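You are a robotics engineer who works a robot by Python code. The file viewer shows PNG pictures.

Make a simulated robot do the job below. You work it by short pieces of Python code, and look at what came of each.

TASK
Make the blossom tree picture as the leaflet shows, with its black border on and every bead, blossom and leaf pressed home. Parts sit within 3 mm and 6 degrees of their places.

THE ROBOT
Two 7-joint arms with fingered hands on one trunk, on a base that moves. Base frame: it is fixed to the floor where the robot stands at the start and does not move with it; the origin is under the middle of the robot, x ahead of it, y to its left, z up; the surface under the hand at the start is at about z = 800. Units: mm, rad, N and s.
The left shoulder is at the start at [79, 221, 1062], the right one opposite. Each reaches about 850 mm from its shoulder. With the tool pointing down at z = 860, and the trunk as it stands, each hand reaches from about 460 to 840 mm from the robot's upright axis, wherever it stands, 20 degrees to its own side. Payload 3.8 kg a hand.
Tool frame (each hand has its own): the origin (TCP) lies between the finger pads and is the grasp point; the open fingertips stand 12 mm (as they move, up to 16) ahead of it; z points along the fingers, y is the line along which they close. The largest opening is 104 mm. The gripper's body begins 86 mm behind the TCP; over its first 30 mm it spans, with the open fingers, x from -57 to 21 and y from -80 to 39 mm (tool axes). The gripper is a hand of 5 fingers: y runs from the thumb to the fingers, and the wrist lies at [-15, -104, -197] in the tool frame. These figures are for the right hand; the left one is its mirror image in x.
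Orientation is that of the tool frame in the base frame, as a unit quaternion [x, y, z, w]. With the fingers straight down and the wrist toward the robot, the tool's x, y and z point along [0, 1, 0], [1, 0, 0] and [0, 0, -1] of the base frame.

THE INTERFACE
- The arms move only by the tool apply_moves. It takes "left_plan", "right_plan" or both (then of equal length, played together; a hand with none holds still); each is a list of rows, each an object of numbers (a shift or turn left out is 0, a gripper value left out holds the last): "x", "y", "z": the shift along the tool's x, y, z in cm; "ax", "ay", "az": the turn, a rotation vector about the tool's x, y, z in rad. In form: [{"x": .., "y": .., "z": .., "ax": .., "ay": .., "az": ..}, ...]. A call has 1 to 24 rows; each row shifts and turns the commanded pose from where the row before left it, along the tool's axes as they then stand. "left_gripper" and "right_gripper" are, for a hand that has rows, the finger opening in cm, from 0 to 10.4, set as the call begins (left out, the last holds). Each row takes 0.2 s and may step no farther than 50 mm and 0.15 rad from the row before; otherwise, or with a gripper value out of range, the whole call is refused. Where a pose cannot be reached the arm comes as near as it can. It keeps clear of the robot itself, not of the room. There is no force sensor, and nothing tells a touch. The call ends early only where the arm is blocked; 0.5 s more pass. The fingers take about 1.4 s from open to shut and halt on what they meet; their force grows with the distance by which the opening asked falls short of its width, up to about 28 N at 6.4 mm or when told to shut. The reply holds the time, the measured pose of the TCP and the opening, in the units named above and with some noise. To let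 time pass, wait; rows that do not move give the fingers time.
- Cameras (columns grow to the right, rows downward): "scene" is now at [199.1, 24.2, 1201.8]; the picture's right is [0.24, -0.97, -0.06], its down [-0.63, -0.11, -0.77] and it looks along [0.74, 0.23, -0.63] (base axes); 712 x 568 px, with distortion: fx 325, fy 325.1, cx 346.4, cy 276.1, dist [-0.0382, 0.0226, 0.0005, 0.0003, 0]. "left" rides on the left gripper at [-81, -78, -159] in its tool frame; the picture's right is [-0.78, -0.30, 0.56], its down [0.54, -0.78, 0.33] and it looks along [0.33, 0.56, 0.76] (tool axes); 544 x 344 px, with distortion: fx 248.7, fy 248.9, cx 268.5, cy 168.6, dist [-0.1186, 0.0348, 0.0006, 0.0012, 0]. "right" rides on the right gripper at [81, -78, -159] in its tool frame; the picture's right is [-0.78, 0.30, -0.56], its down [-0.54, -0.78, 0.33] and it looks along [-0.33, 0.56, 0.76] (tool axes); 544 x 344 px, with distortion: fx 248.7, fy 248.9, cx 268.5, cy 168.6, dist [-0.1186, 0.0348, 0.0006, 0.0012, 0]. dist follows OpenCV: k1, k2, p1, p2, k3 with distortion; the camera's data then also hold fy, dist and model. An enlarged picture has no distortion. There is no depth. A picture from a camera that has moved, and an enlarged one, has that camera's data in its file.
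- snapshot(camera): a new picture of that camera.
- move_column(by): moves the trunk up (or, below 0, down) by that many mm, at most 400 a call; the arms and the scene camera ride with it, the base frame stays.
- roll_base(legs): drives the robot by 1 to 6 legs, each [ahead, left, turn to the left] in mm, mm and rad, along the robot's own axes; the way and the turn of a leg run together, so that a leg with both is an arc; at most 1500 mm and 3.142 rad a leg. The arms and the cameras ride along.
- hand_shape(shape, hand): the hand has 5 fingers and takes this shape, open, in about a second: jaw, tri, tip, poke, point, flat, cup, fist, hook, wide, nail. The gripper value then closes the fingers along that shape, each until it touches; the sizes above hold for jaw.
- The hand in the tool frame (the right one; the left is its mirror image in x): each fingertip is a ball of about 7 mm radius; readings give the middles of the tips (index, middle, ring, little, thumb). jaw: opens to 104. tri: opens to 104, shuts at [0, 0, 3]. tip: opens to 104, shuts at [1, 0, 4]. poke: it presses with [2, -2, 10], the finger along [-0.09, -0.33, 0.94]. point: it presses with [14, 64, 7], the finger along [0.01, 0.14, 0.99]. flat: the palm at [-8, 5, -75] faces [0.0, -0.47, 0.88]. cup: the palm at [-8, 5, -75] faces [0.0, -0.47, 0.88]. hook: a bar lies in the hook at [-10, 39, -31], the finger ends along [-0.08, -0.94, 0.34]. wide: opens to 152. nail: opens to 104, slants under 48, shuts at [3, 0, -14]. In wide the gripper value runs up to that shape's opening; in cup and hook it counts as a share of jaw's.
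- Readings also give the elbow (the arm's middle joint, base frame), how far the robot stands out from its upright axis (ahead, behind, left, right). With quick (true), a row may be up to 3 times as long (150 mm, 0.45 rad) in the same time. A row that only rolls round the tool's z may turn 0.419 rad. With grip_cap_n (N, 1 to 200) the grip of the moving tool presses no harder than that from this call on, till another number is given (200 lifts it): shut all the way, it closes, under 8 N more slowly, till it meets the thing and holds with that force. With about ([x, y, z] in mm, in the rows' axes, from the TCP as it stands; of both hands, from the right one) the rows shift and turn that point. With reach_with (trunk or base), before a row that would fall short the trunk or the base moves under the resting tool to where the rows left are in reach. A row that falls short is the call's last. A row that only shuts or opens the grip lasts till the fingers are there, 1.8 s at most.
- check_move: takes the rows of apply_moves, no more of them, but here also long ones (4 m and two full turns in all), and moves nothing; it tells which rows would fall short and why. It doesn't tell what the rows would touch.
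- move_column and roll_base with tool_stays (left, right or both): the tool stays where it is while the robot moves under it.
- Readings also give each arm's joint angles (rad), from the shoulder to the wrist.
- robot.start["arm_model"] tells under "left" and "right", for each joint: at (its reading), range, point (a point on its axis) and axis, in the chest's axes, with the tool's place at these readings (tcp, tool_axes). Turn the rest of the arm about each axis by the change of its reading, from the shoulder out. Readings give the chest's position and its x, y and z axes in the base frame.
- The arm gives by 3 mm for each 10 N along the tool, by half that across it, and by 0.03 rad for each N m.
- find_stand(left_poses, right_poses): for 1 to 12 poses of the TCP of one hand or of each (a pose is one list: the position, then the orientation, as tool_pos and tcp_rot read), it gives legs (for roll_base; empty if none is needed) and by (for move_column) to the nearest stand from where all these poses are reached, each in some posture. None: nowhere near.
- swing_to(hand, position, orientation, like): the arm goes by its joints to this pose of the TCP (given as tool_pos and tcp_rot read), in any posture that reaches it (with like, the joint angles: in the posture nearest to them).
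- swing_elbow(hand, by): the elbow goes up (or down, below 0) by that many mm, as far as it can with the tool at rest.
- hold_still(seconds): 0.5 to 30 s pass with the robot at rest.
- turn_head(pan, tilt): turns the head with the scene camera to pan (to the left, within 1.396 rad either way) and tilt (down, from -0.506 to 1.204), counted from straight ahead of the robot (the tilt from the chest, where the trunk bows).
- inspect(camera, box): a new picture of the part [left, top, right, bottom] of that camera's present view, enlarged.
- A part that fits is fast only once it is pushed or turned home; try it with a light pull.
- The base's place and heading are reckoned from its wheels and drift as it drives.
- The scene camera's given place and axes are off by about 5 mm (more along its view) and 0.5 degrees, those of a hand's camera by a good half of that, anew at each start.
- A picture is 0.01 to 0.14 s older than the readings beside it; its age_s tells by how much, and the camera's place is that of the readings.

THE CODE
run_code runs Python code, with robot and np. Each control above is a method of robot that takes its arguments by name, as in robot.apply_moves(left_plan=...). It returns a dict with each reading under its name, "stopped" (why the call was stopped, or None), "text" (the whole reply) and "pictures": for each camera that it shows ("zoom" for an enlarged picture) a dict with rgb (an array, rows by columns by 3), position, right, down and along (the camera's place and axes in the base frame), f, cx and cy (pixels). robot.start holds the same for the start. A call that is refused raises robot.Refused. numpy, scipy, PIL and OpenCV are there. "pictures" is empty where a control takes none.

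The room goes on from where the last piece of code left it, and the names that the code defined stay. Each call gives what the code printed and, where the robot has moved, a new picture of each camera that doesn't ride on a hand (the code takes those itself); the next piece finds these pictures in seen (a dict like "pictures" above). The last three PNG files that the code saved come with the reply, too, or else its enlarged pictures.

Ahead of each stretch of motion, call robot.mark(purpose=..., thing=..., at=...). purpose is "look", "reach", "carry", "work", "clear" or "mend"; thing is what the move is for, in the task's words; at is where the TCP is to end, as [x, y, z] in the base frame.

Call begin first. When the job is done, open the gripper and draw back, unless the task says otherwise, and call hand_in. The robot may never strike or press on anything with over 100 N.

Request:
begin()

```text
The code runs in /workdir/runs/start0.
clock: 0.0
left_tool_pos: [344.0, 486.9, 1067.2]
left_tcp_rot: [0.708, 0.707, 0.0, 0.0]
left_width: 103.6
left_shape: jaw
left_fingertips: [[-6.1, 59.0, 2.9], [10.5, 59.8, 4.4], [28.5, 59.9, 0.5], [43.1, 57.2, -19.2], [0.8, -58.8, 2.6]]
left_joint angles: [0.143, 1.18, 1.145, 2.019, 1.454, -2.011, 0.098]
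left_elbow: [82.5, 500.3, 973.6]
right_tool_pos: [495.8, -9.4, 1134.5]
right_tcp_rot: [0.707, 0.707, 0.0, 0.001]
right_width: 103.9
right_shape: jaw
right_fingertips: [[6.0, 58.6, 2.9], [-10.8, 58.9, 4.0], [-27.7, 58.6, 1.0], [-42.5, 57.5, -19.5], [0.4, -58.6, 2.3]]
right_joint angles: [2.066, 0.337, -1.033, 1.688, -1.925, 1.986, -1.969]
right_elbow: [350.5, -295.0, 1146.4]
trunk travel left (down, up): [-150.0, 306.0]
robot x, y, heading: [1.8, -0.7, 0.001]
stands out: [572.0, 316.0, 559.0, 366.0]
chest position: [41.1, 1.0, 1071.4]
chest axes: [[0.97, 0.0, -0.243], [0.0, 1.0, -0.0001], [0.243, 0.0001, 0.97]]
head pan, tilt: [0.255, 0.45]
at 0 s; pictures: scene
```

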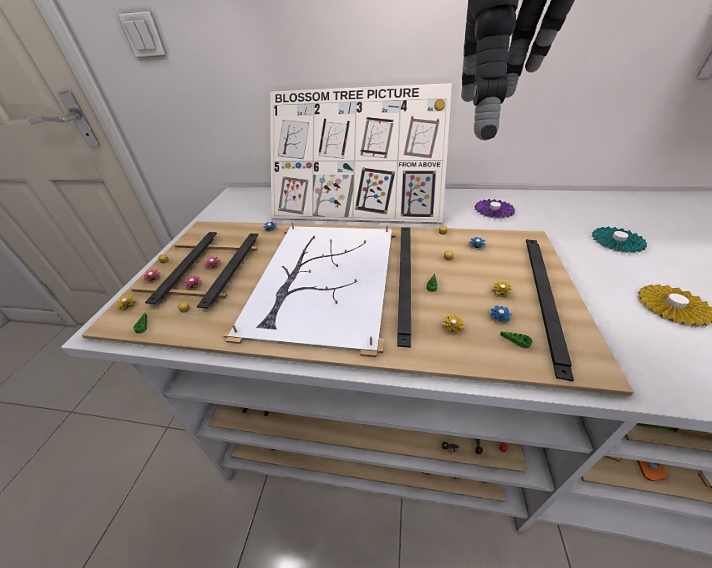

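```python
from PIL import Image
import json
print(robot.start.keys())
print({k:v for k,v in robot.start['pictures']['scene'].items() if k!='rgb'})
print(robot.start['arm_model'])
r=robot.inspect(camera='scene', box=[262,78,458,228])
print(r['text'])
z=r['pictures']['zoom']; print(z['rgb'].shape, {k:v for k,v in z.items() if k!='rgb'})
Image.fromarray(z['rgb']).save('leaf.png')
```

```text
dict_keys(['stopped', 'text', 'clock', 'left_tool_pos', 'left_tcp_rot', 'left_width', 'left_shape', 'left_fingertips', 'left_joint angles', 'left_elbow', 'right_tool_pos', 'right_tcp_rot', 'right_width', 'right_shape', 'right_fingertips', 'right_joint angles', 'right_elbow', 'trunk travel left (down, up)', 'robot x, y, heading', 'stands out', 'chest position', 'chest axes', 'head pan, tilt', 'pictures', 'arm_model'])
{'position': array([ 199.1,   24.2, 1201.8]), 'right': array([ 0.2447, -0.9677, -0.0612]), 'down': array([-0.6269, -0.1097, -0.7713]), 'along': array([ 0.7397,  0.2271, -0.6335]), 'f': 325.0, 'cx': 346.4, 'cy': 276.1, 'fy': 325.1, 'dist': array([-0.0382,  0.0226,  0.0005,  0.0003,  0.    ]), 'model': 'radial', 'age_s': 0.045}
{'left': {'at': [0.14364, 1.17984, 1.14546, 2.019, 1.45473, -2.0101, 0.09756], 'range': [[-1.15192, 2.96706], [-0.40143, 2.56563], [-2.56563, 2.56563], [0.03491, 2.51327], [-2.86234, 2.86234], [-2.00713, 2.00713], [-3.00197, 3.00197]], 'point': [[39.7, 151.9, 0.2], [39.7, 221.0, 0.2], [44.4, 302.0, -32.8], [64.1, 501.2, -83.5], [94.0, 521.1, 19.5], [146.5, 501.5, 235.4], [189.3, 501.4, 200.8]], 'axis': [[0.0, -1.0, -0.0001], [0.9897, 0.0, 0.1435], [-0.0546, -0.9246, 0.377], [0.9562, -0.1572, -0.2469], [-0.2354, 0.088, -0.9679], [-0.0619, -0.9952, -0.0754], [-0.7777, 0.0008, 0.6286]], 'slides': [False, False, False, False, False, False, False], 'tcp':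 [295.7, 486.3, 69.4], 'tool_axes': [[0.0007, 1.0, -0.0004], [0.9701, -0.0006, 0.2428], [0.2428, -0.0005, -0.9701]]}, 'right': {'at': [2.06699, 0.33702, -1.03254, 1.68756, -1.92527, 1.98653, -1.96873], 'range': [[-1.15192, 2.96706], [-0.40143, 2.56563], [-2.56563, 2.56563], [0.03491, 2.51327], [-2.86234, 2.86234], [-2.00713, 2.00713], [-3.00197, 3.00197]], 'point': [[39.7, -152.2, 0.2], [39.7, -221.2, 0.2], [112.4, -250.2, 39.6], [282.2, -293.8, 148.8], [297.0, -212.3, 219.6], [276.6, -24.2, 337.7], [319.4, -24.2, 303.1]], 'axis': [[0.0, -1.0, -0.0001], [0.4763, 0.0001, -0.8793], [0.8298, -0.3307, 0.4494], [-0.558, -0.4839, 0.6742], [-0.0912, 0.8433, 0.5297], [-0.5798, 0.3875, -0.7167], [0.7775, 0.0003, -0.6289]], 'slides': [False, False, False, False, False, False, False], 'tcp': [425.8, -9.1, 171.7], 'tool_axes': [[-0.0002, 1.0, 0.0001], [0.9702, 0.0002, 0.2425], [0.2425, 0.0002, -0.9702]]}}
3.58 times; it has an f, cx and cy of its own
(571, 712, 3) {'position': array([ 199.1,   24.2, 1201.8]), 'right': array([ 0.2447, -0.9677, -0.0612]), 'down': array([-0.6269, -0.1097, -0.7713]), 'along': array([ 0.7397,  0.2271, -0.6335]), 'f': 1164.5, 'cx': 306.5, 'cy': 731.5, 'age_s': 0.045}
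at 0 s; pictures: leaf.png
```

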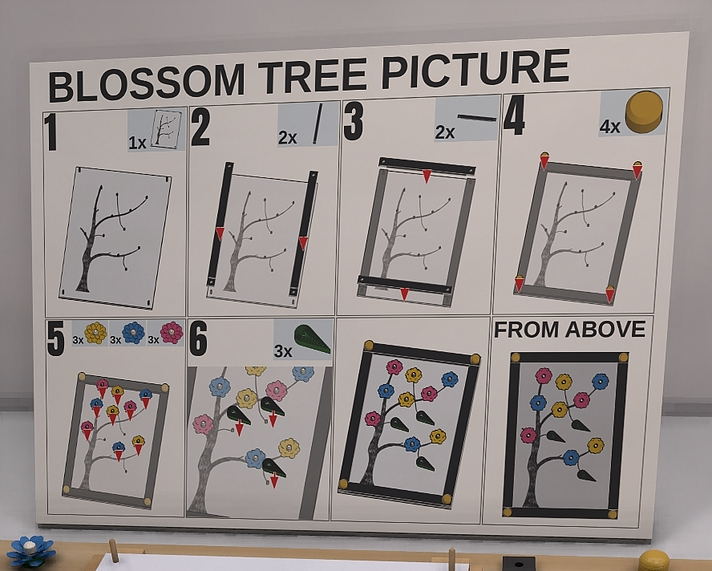

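```python
def zoom(box, name, cam='scene', up=1):
    r=robot.inspect(camera=cam, box=[int(b) for b in box])
    z=r['pictures']['zoom']
    im=Image.fromarray(z['rgb'])
    if up!=1: im=im.resize((int(im.width*up),int(im.height*up)),Image.LANCZOS)
    if name: im.save(name)
    return z
z=zoom([352,155,452,225],'a.png',up=2)
z=zoom([268,155,368,225],'b.png',up=2)
z=zoom([305,95,405,165],'c.png',up=2)
```

```text
at 0 s; pictures: a.png, b.png, c.png
```

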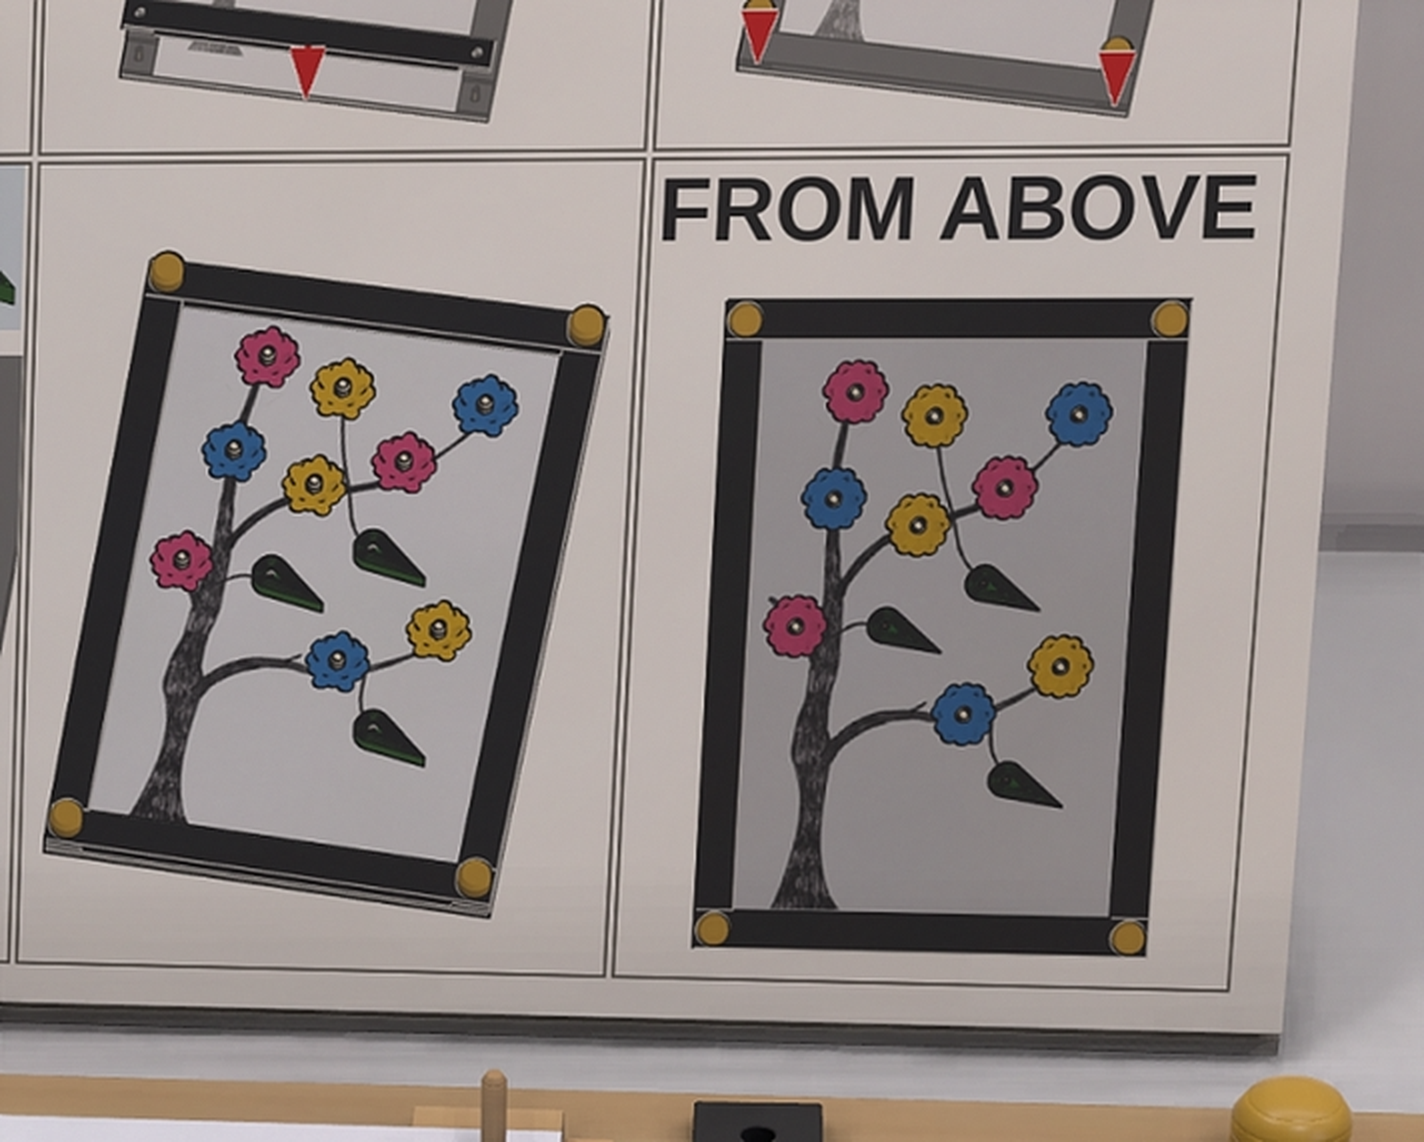

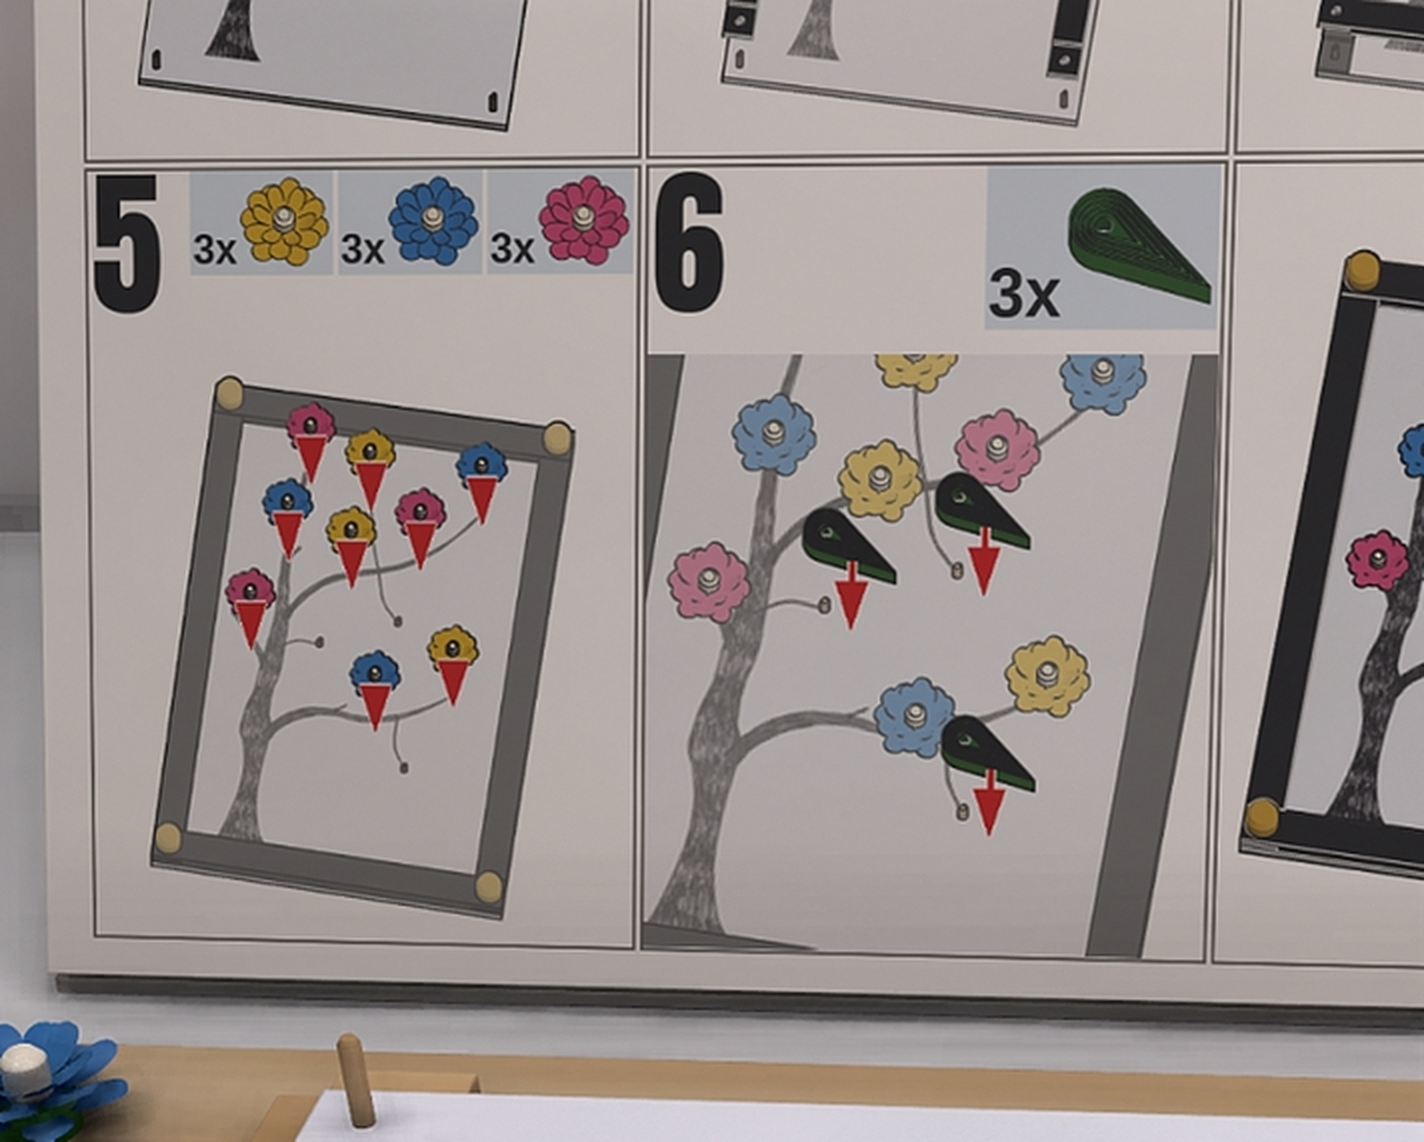

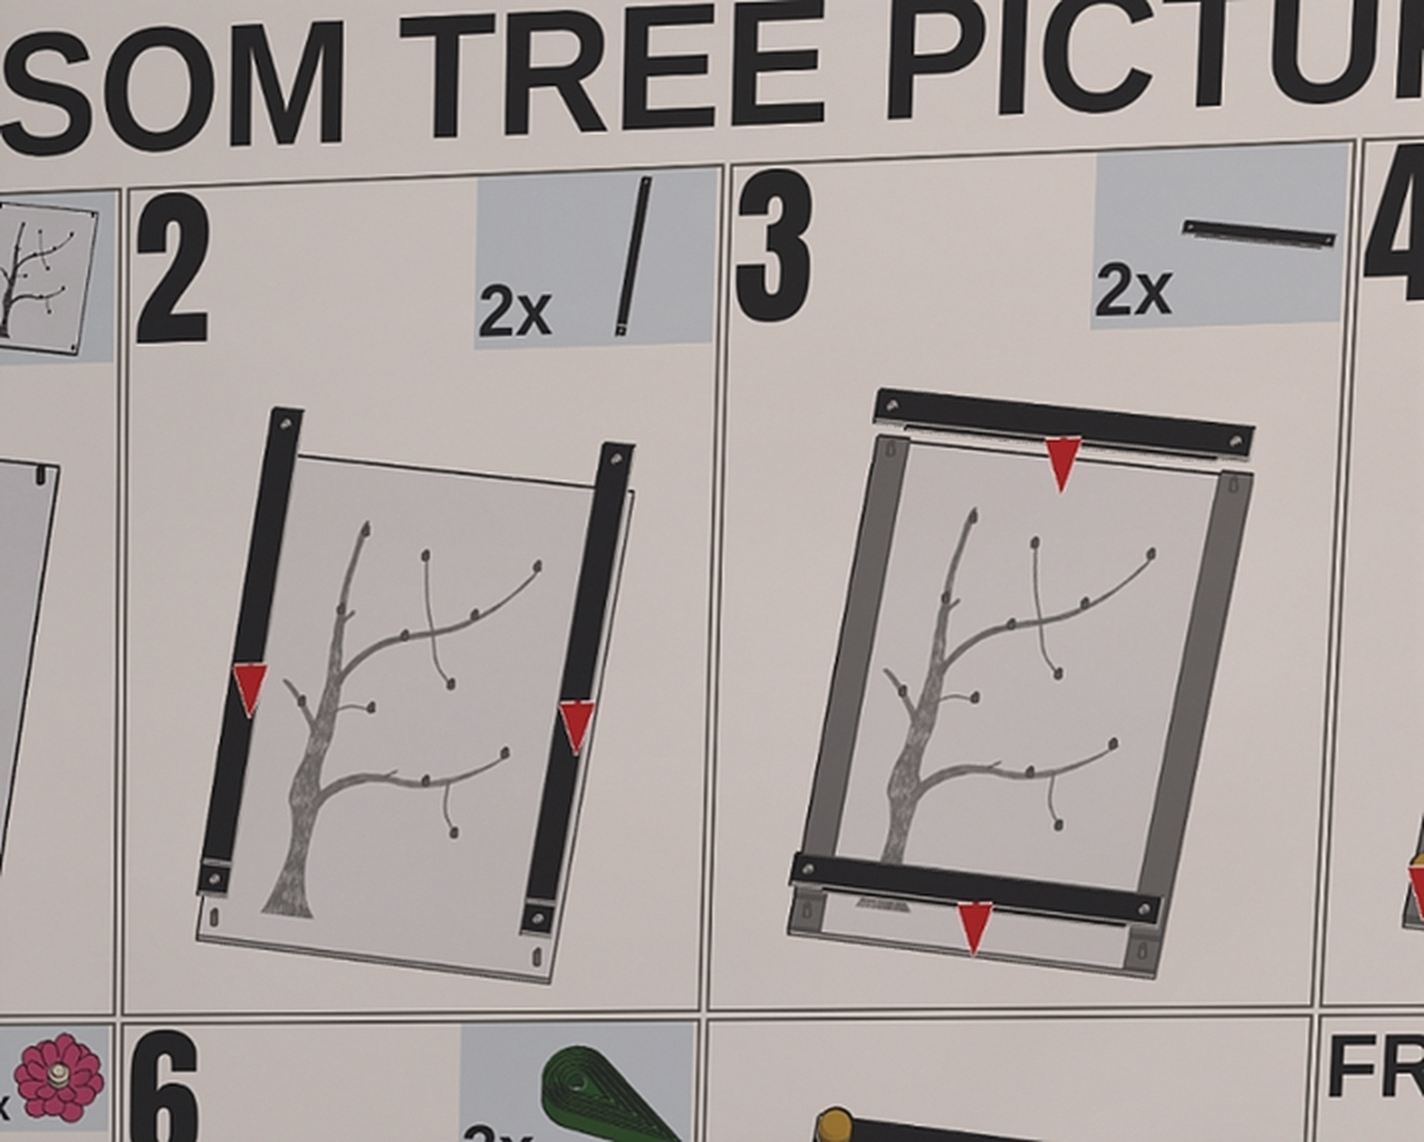

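```python
zL=zoom([95,215,275,345],'a.png',up=2)
zM=zoom([215,212,415,365],'b.png',up=2)
zR=zoom([385,215,595,395],'c.png',up=2)
```

```text
at 0 s; pictures: a.png, b.png, c.png
```

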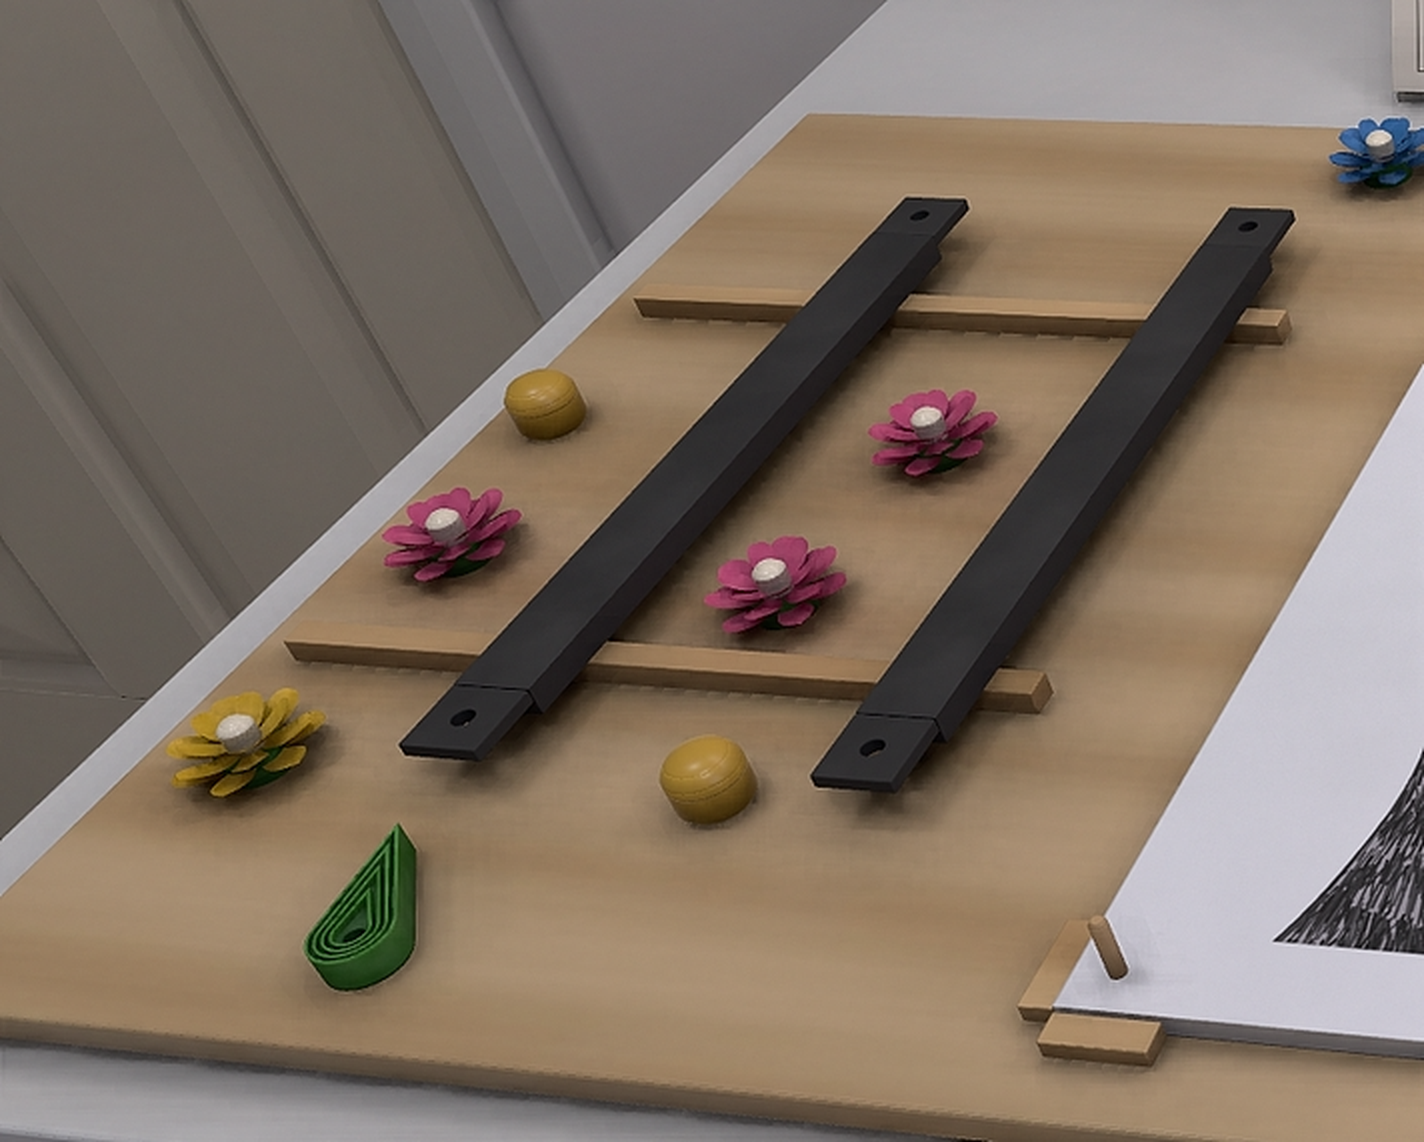

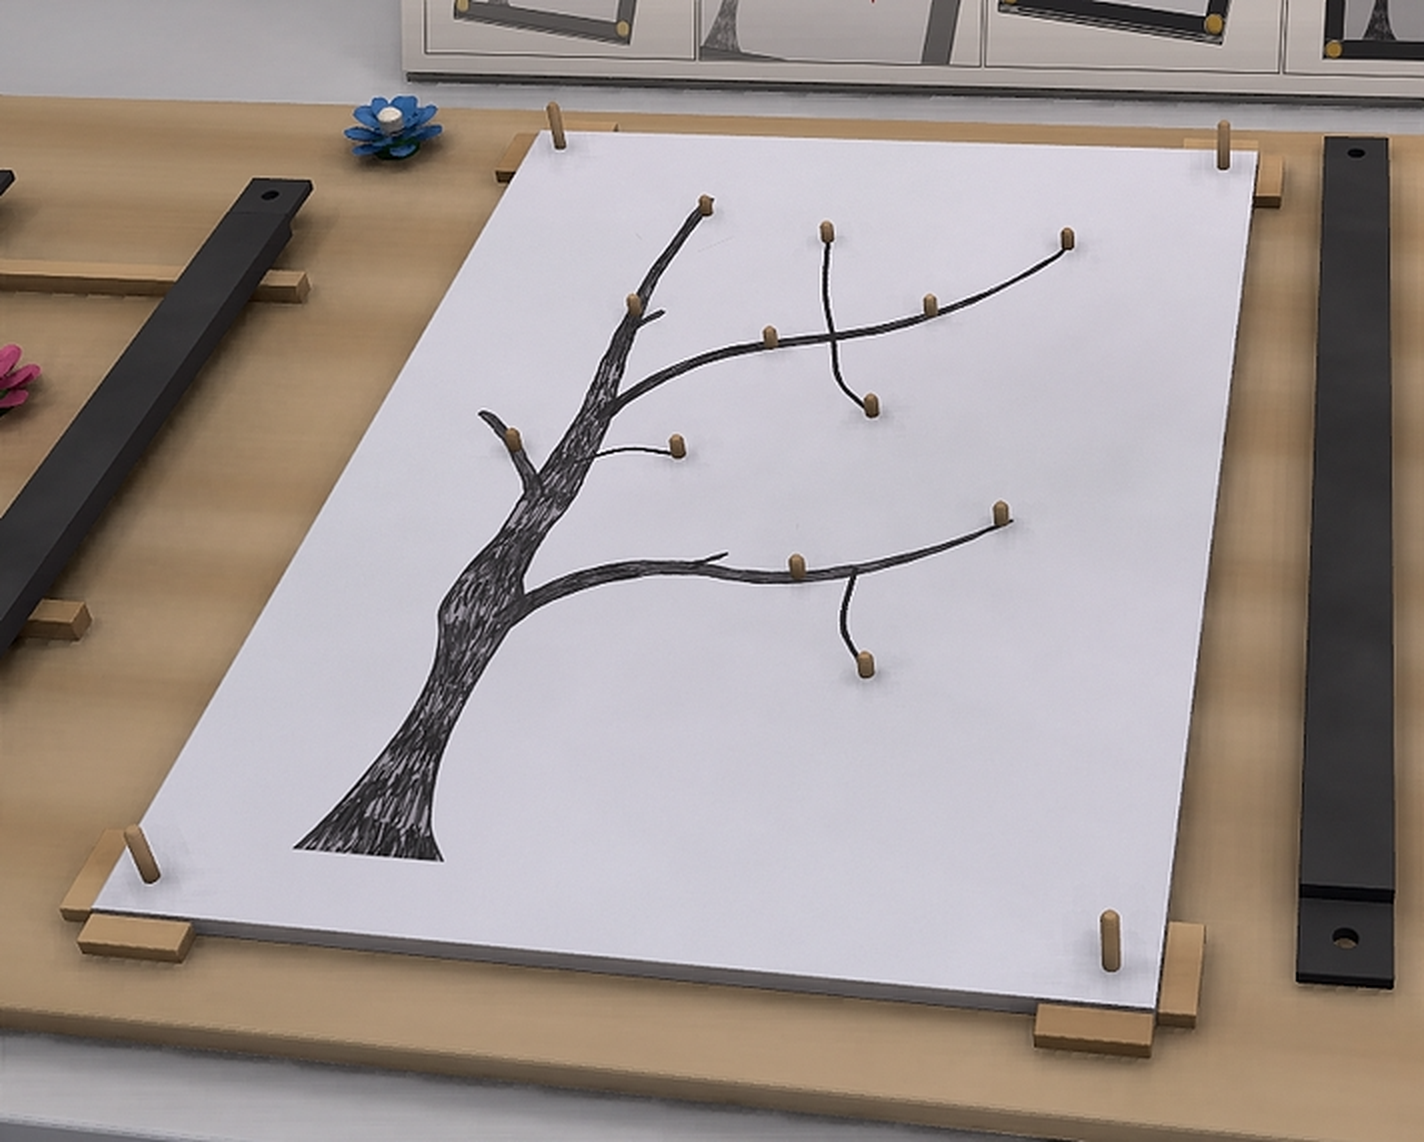

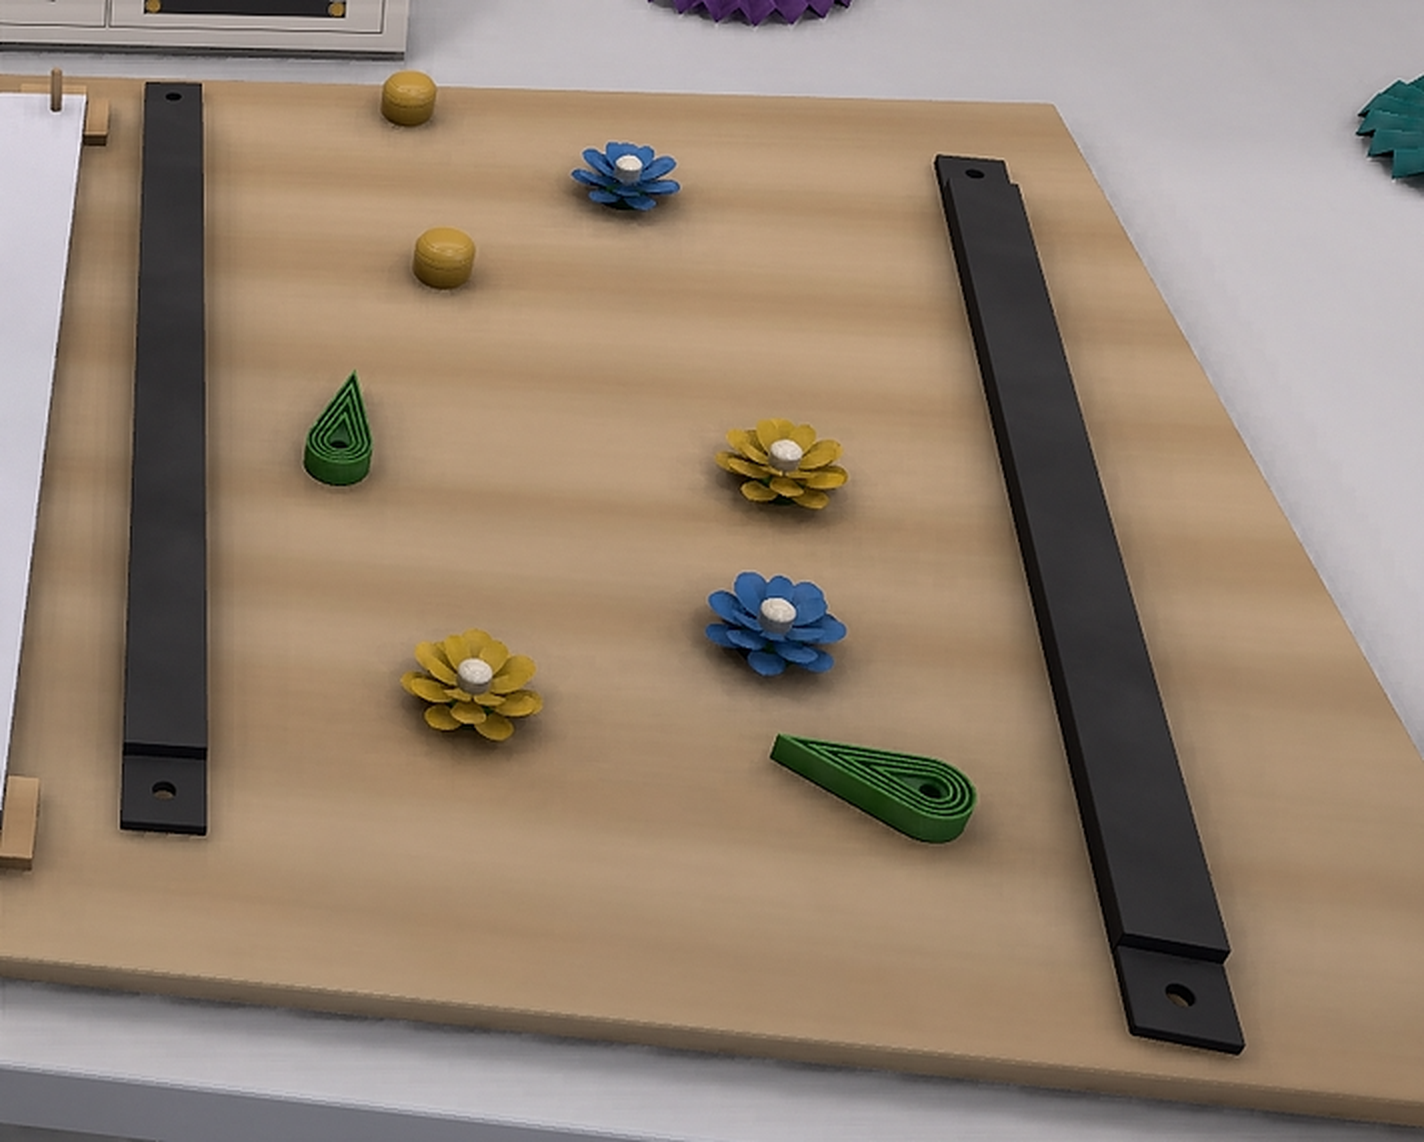

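```python
import cv2
from scipy.spatial.transform import Rotation as Rot
np.set_printoptions(precision=2, suppress=True, linewidth=160)
def snap(cam, name=None, up=2):
    r=robot.snapshot(camera=cam)
    p=r['pictures'][cam]
    if name:
        im=Image.fromarray(p['rgb']); im.resize((im.width*up,im.height*up),Image.LANCZOS).save(name)
    return p
pl=snap('left','a.png'); pr=snap('right','b.png')
for p in (pl,pr): print({k:v for k,v in p.items() if k!='rgb'})
```

```text
{'position': array([ 266.6,  406.1, 1228.5]), 'right': array([-0.3 , -0.78, -0.56]), 'down': array([-0.78,  0.54, -0.33]), 'along': array([ 0.56,  0.33, -0.76]), 'f': 248.7, 'cx': 268.5, 'cy': 168.6, 'fy': 248.9, 'dist': array([-0.12,  0.03,  0.  ,  0.  ,  0.  ]), 'model': 'radial', 'age_s': 0.042}
{'position': array([ 417.1,   71.1, 1293.2]), 'right': array([ 0.3 , -0.78,  0.56]), 'down': array([-0.78, -0.54, -0.33]), 'along': array([ 0.56, -0.33, -0.76]), 'f': 248.7, 'cx': 268.5, 'cy': 168.6, 'fy': 248.9, 'dist': array([-0.12,  0.03,  0.  ,  0.  ,  0.  ]), 'model': 'radial', 'age_s': 0.051}
at 0 s; pictures: a.png, b.png
```

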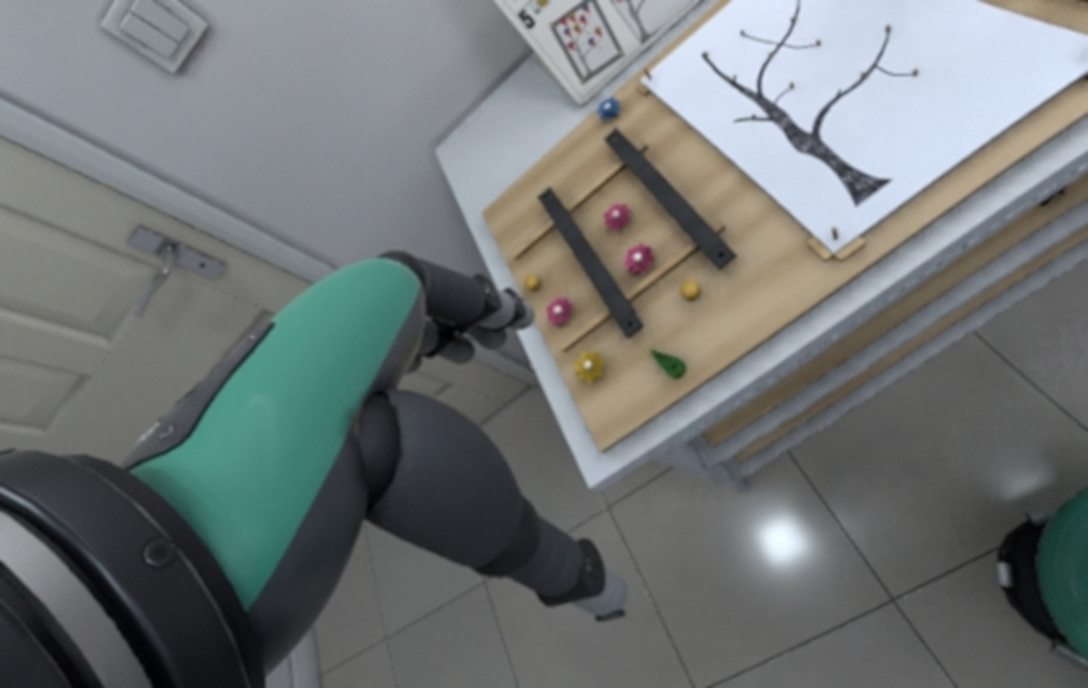

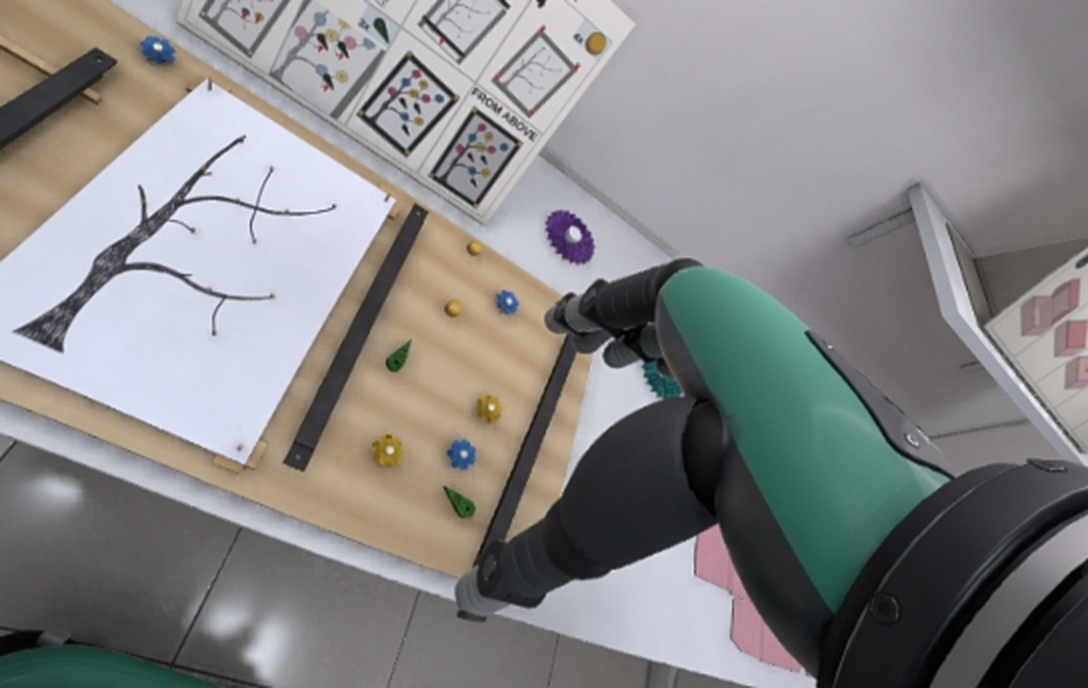

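```python
def ray(p,u,v):
    if 'dist' in p and p.get('dist') is not None:
        K=np.array([[p['f'],0,p['cx']],[0,p.get('fy',p['f']),p['cy']],[0,0,1]])
        x,y=cv2.undistortPointsIter(np.array([[[u,v]]],float),K,np.array(p['dist']),None,None,(3,100,1e-9))[0,0]
    else:
        x=(u-p['cx'])/p['f']; y=(v-p['cy'])/p['f']
    d=x*p['right']+y*p['down']+p['along']
    return np.array(p['position'],float), d/np.linalg.norm(d)
def onz(p,u,v,z):
    o,d=ray(p,u,v); return o+d*(z-o[2])/d[2]
def proj(p,X):
    X=np.asarray(X,float); D=X-p['position']
    x=D@p['right']/(D@p['along']); y=D@p['down']/(D@p['along'])
    if 'dist' in p and p.get('dist') is not None:
        k1,k2,p1,p2,k3=p['dist']; r2=x*x+y*y; s=1+k1*r2+k2*r2*r2+k3*r2**3
        x,y=x*s+2*p1*x*y+p2*(r2+2*x*x), y*s+p1*(r2+2*y*y)+2*p2*x*y
    return np.stack([p['f']*x+p['cx'],p.get('fy',p['f'])*y+p['cy']],-1)
def tri(rays):
    A=np.zeros((3,3));b=np.zeros(3)
    for o,d in rays:
        M=np.eye(3)-np.outer(d,d);A+=M;b+=M@o
    X=np.linalg.solve(A,b)
    return X,[np.linalg.norm(np.cross(X-o,d)) for o,d in rays]
zr1=zoom([0,20,220,250],'a.png','right',up=2)
zr2=zoom([130,90,310,290],'b.png','right',up=2)
zl1=zoom([230,20,450,230],'c.png','left',up=2)
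for z in (zr1,zr2,zl1): print(z['rgb'].shape,z['f'],z['cx'],z['cy'])
```

```text
(346, 544, 3) 335.4 418.1 223.6
(346, 544, 3) 405.8 357.7 134.8
(346, 544, 3) 377.3 152.2 246.5
at 0 s; pictures: a.png, b.png, c.png
```

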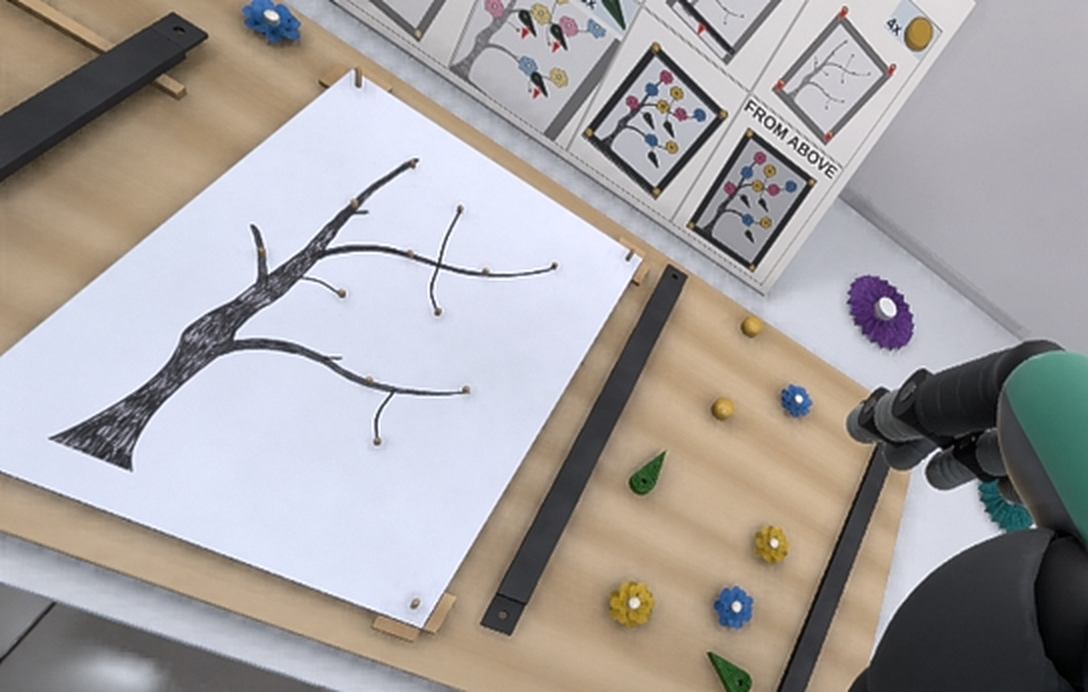

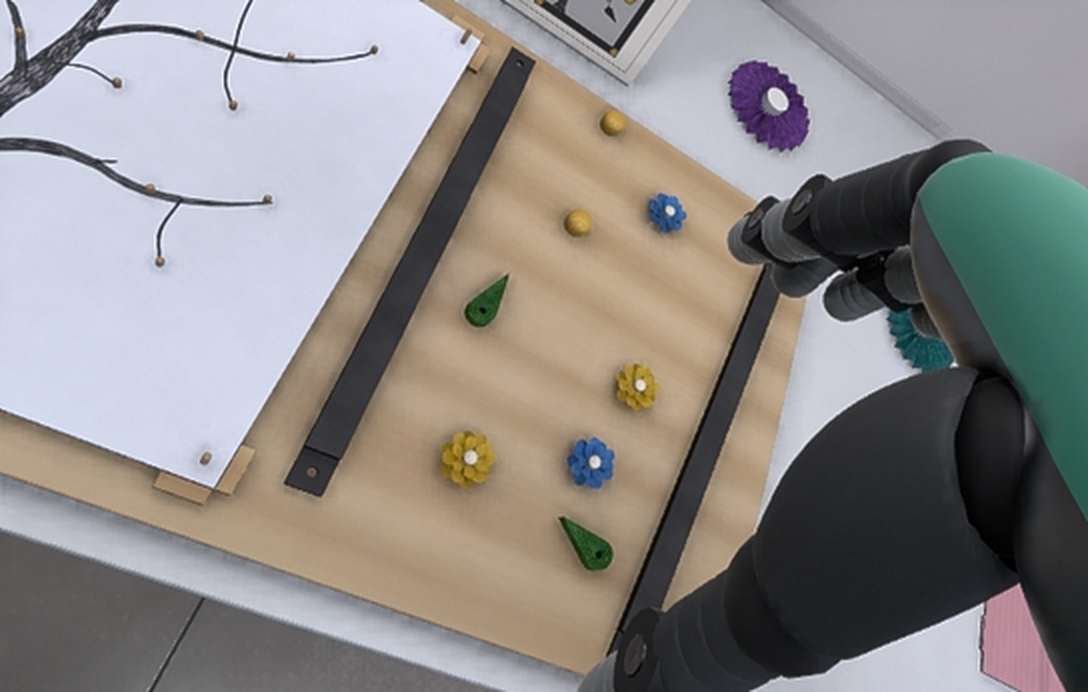

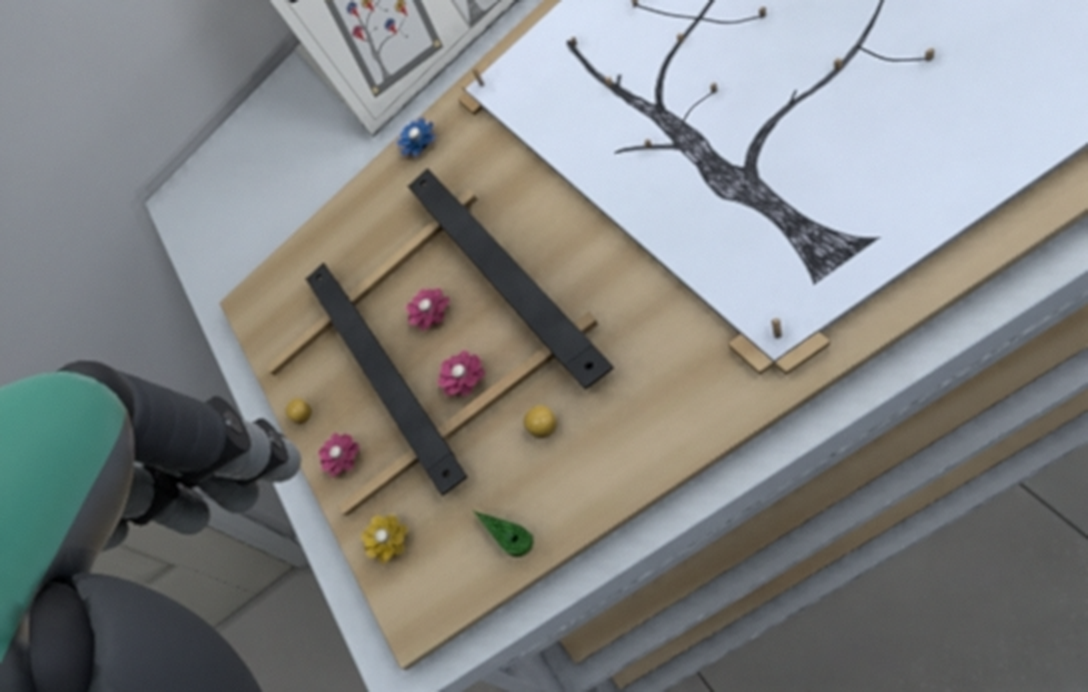

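```python
def R2(p,U,V,up=2): return ray(p,(U+.5)/up-.5,(V+.5)/up-.5)
pts={
'trunkL':[(zM,294,848),(zr1,49,438),(zl1,815,284)],
'trunkR':[(zM,443,861),(zr1,132,471),(zl1,879,238)],
'cornerBR':[(zM,1154,1008),(zr1,421,626)],
'cornerBL':[(zM,91,909),(zl1,776,361)],
'cornerTL':[(zM,541,130),(zr1,351,69),(zl1,464,89)],
'cornerTR':[(zM,1258,152),(zr1,642,258)],
'pegBRbase':[(zM,1111,965)],
'yel1':[(zR,475,672),(zr2,470,457)],
'blu':[(zR,778,608),(zr2,595,462)],
'yel2':[(zR,786,450),(zr2,640,385)],
'blu2':[(zR,629,163),(zr2,670,210)],
'hole1':[(zR,164,790),(zr2,312,472)],
'hole2':[(zR,173,97),(zr2,519,64)],
'leaftip':[(zR,354,372),(zr2,508,274)],
'leaftip2':[(zR,777,735),(zr2,560,517)],
'sh1':[(zL,873,748),(zl1,589,366)],
'sh2':[(zL,1247,226),(zl1,423,181),(zr1,181,30)],
'sh3':[(zL,463,718),(zl1,446,474)],
'sh4':[(zL,919,216),(zl1,319,276)],
'pink1':[(zL,770,572),(zl1,458,371)],
'pink2':[(zL,927,418),(zl1,424,305)],
'pink3':[(zL,442,520),(zl1,335,452)],
'yel3':[(zL,236,729),(zl1,381,536)],
'boardTL':[(zL,808,115),(zl1,220,302)],
}
for k,v in pts.items():
    if len(v)>1:
        X,e=tri([R2(*a) for a in v]); print(k,X,np.round(e,1))
```

```text
trunkL [491.86 270.61 818.97] [3.1 3.1 1.9]
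trunkR [494.75 235.76 818.64] [3.3 3.4 2.1]
cornerBR [481.05  73.63 831.08] [1. 1.]
cornerBL [466.86 309.4  819.45] [2.4 2.4]
cornerTL [801.26 334.66 816.25] [2.9 4.6 2. ]
cornerTR [798.62  96.85 833.91] [2.2 2.2]
yel1 [545.87 -27.81 841.91] [0.9 0.9]
blu [576.37 -95.6  845.44] [0.8 0.8]
yel2 [ 634.61 -103.44  845.82] [0.9 0.9]
blu2 [763.92 -73.01 846.37] [1.6 1.6]
hole1 [505.53  38.68 831.73] [1.1 1.1]
hole2 [801.43  67.85 834.41] [2.4 2.4]
leaftip [655.14   3.5  840.21] [1.4 1.4]
leaftip2 [539.97 -91.71 840.63] [0.2 0.2]
sh1 [521.67 383.56 826.87] [1.8 1.8]
sh2 [738.22 398.77 825.08] [3.1 1.2 4.1]
sh3 [513.89 487.51 825.36] [1.8 1.8]
sh4 [728.84 503.49 826.12] [0.6 0.6]
pink1 [575.92 449.34 823.41] [1.6 1.6]
pink2 [640.59 446.19 823.34] [1.4 1.4]
pink3 [580.33 550.49 822.27] [1.6 1.6]
yel3 [503.45 544.25 821.86] [1.8 1.8]
boardTL [804.58 600.01 809.05] [0.4 0.4]
at 0 s; pictures: none, as the robot has not moved
```

```python
S0=robot.start['pictures']['scene']
def zat(cam,u,v,name=None,w=None,up=2):
    W,H=(712,568) if cam=='scene' else (544,344)
    if w is None: w=W/6
    h=w*H/W
    l=int(round(min(max(u-w/2,0),W-w))); t=int(round(min(max(v-h/2,0),H-h)))
    return zoom([l,t,int(l+w),int(t+h)],name,cam,up)
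za=zat('scene',485,315,'a.png')
zb=zat('scene',160,300,'b.png')
zc=zat('scene',385,325,'c.png')
print(za['f'],zb['f'],zc['f'])
```

```text
1924.4 1909.7 1951.5
at 0 s; pictures: a.png, b.png, c.png
```

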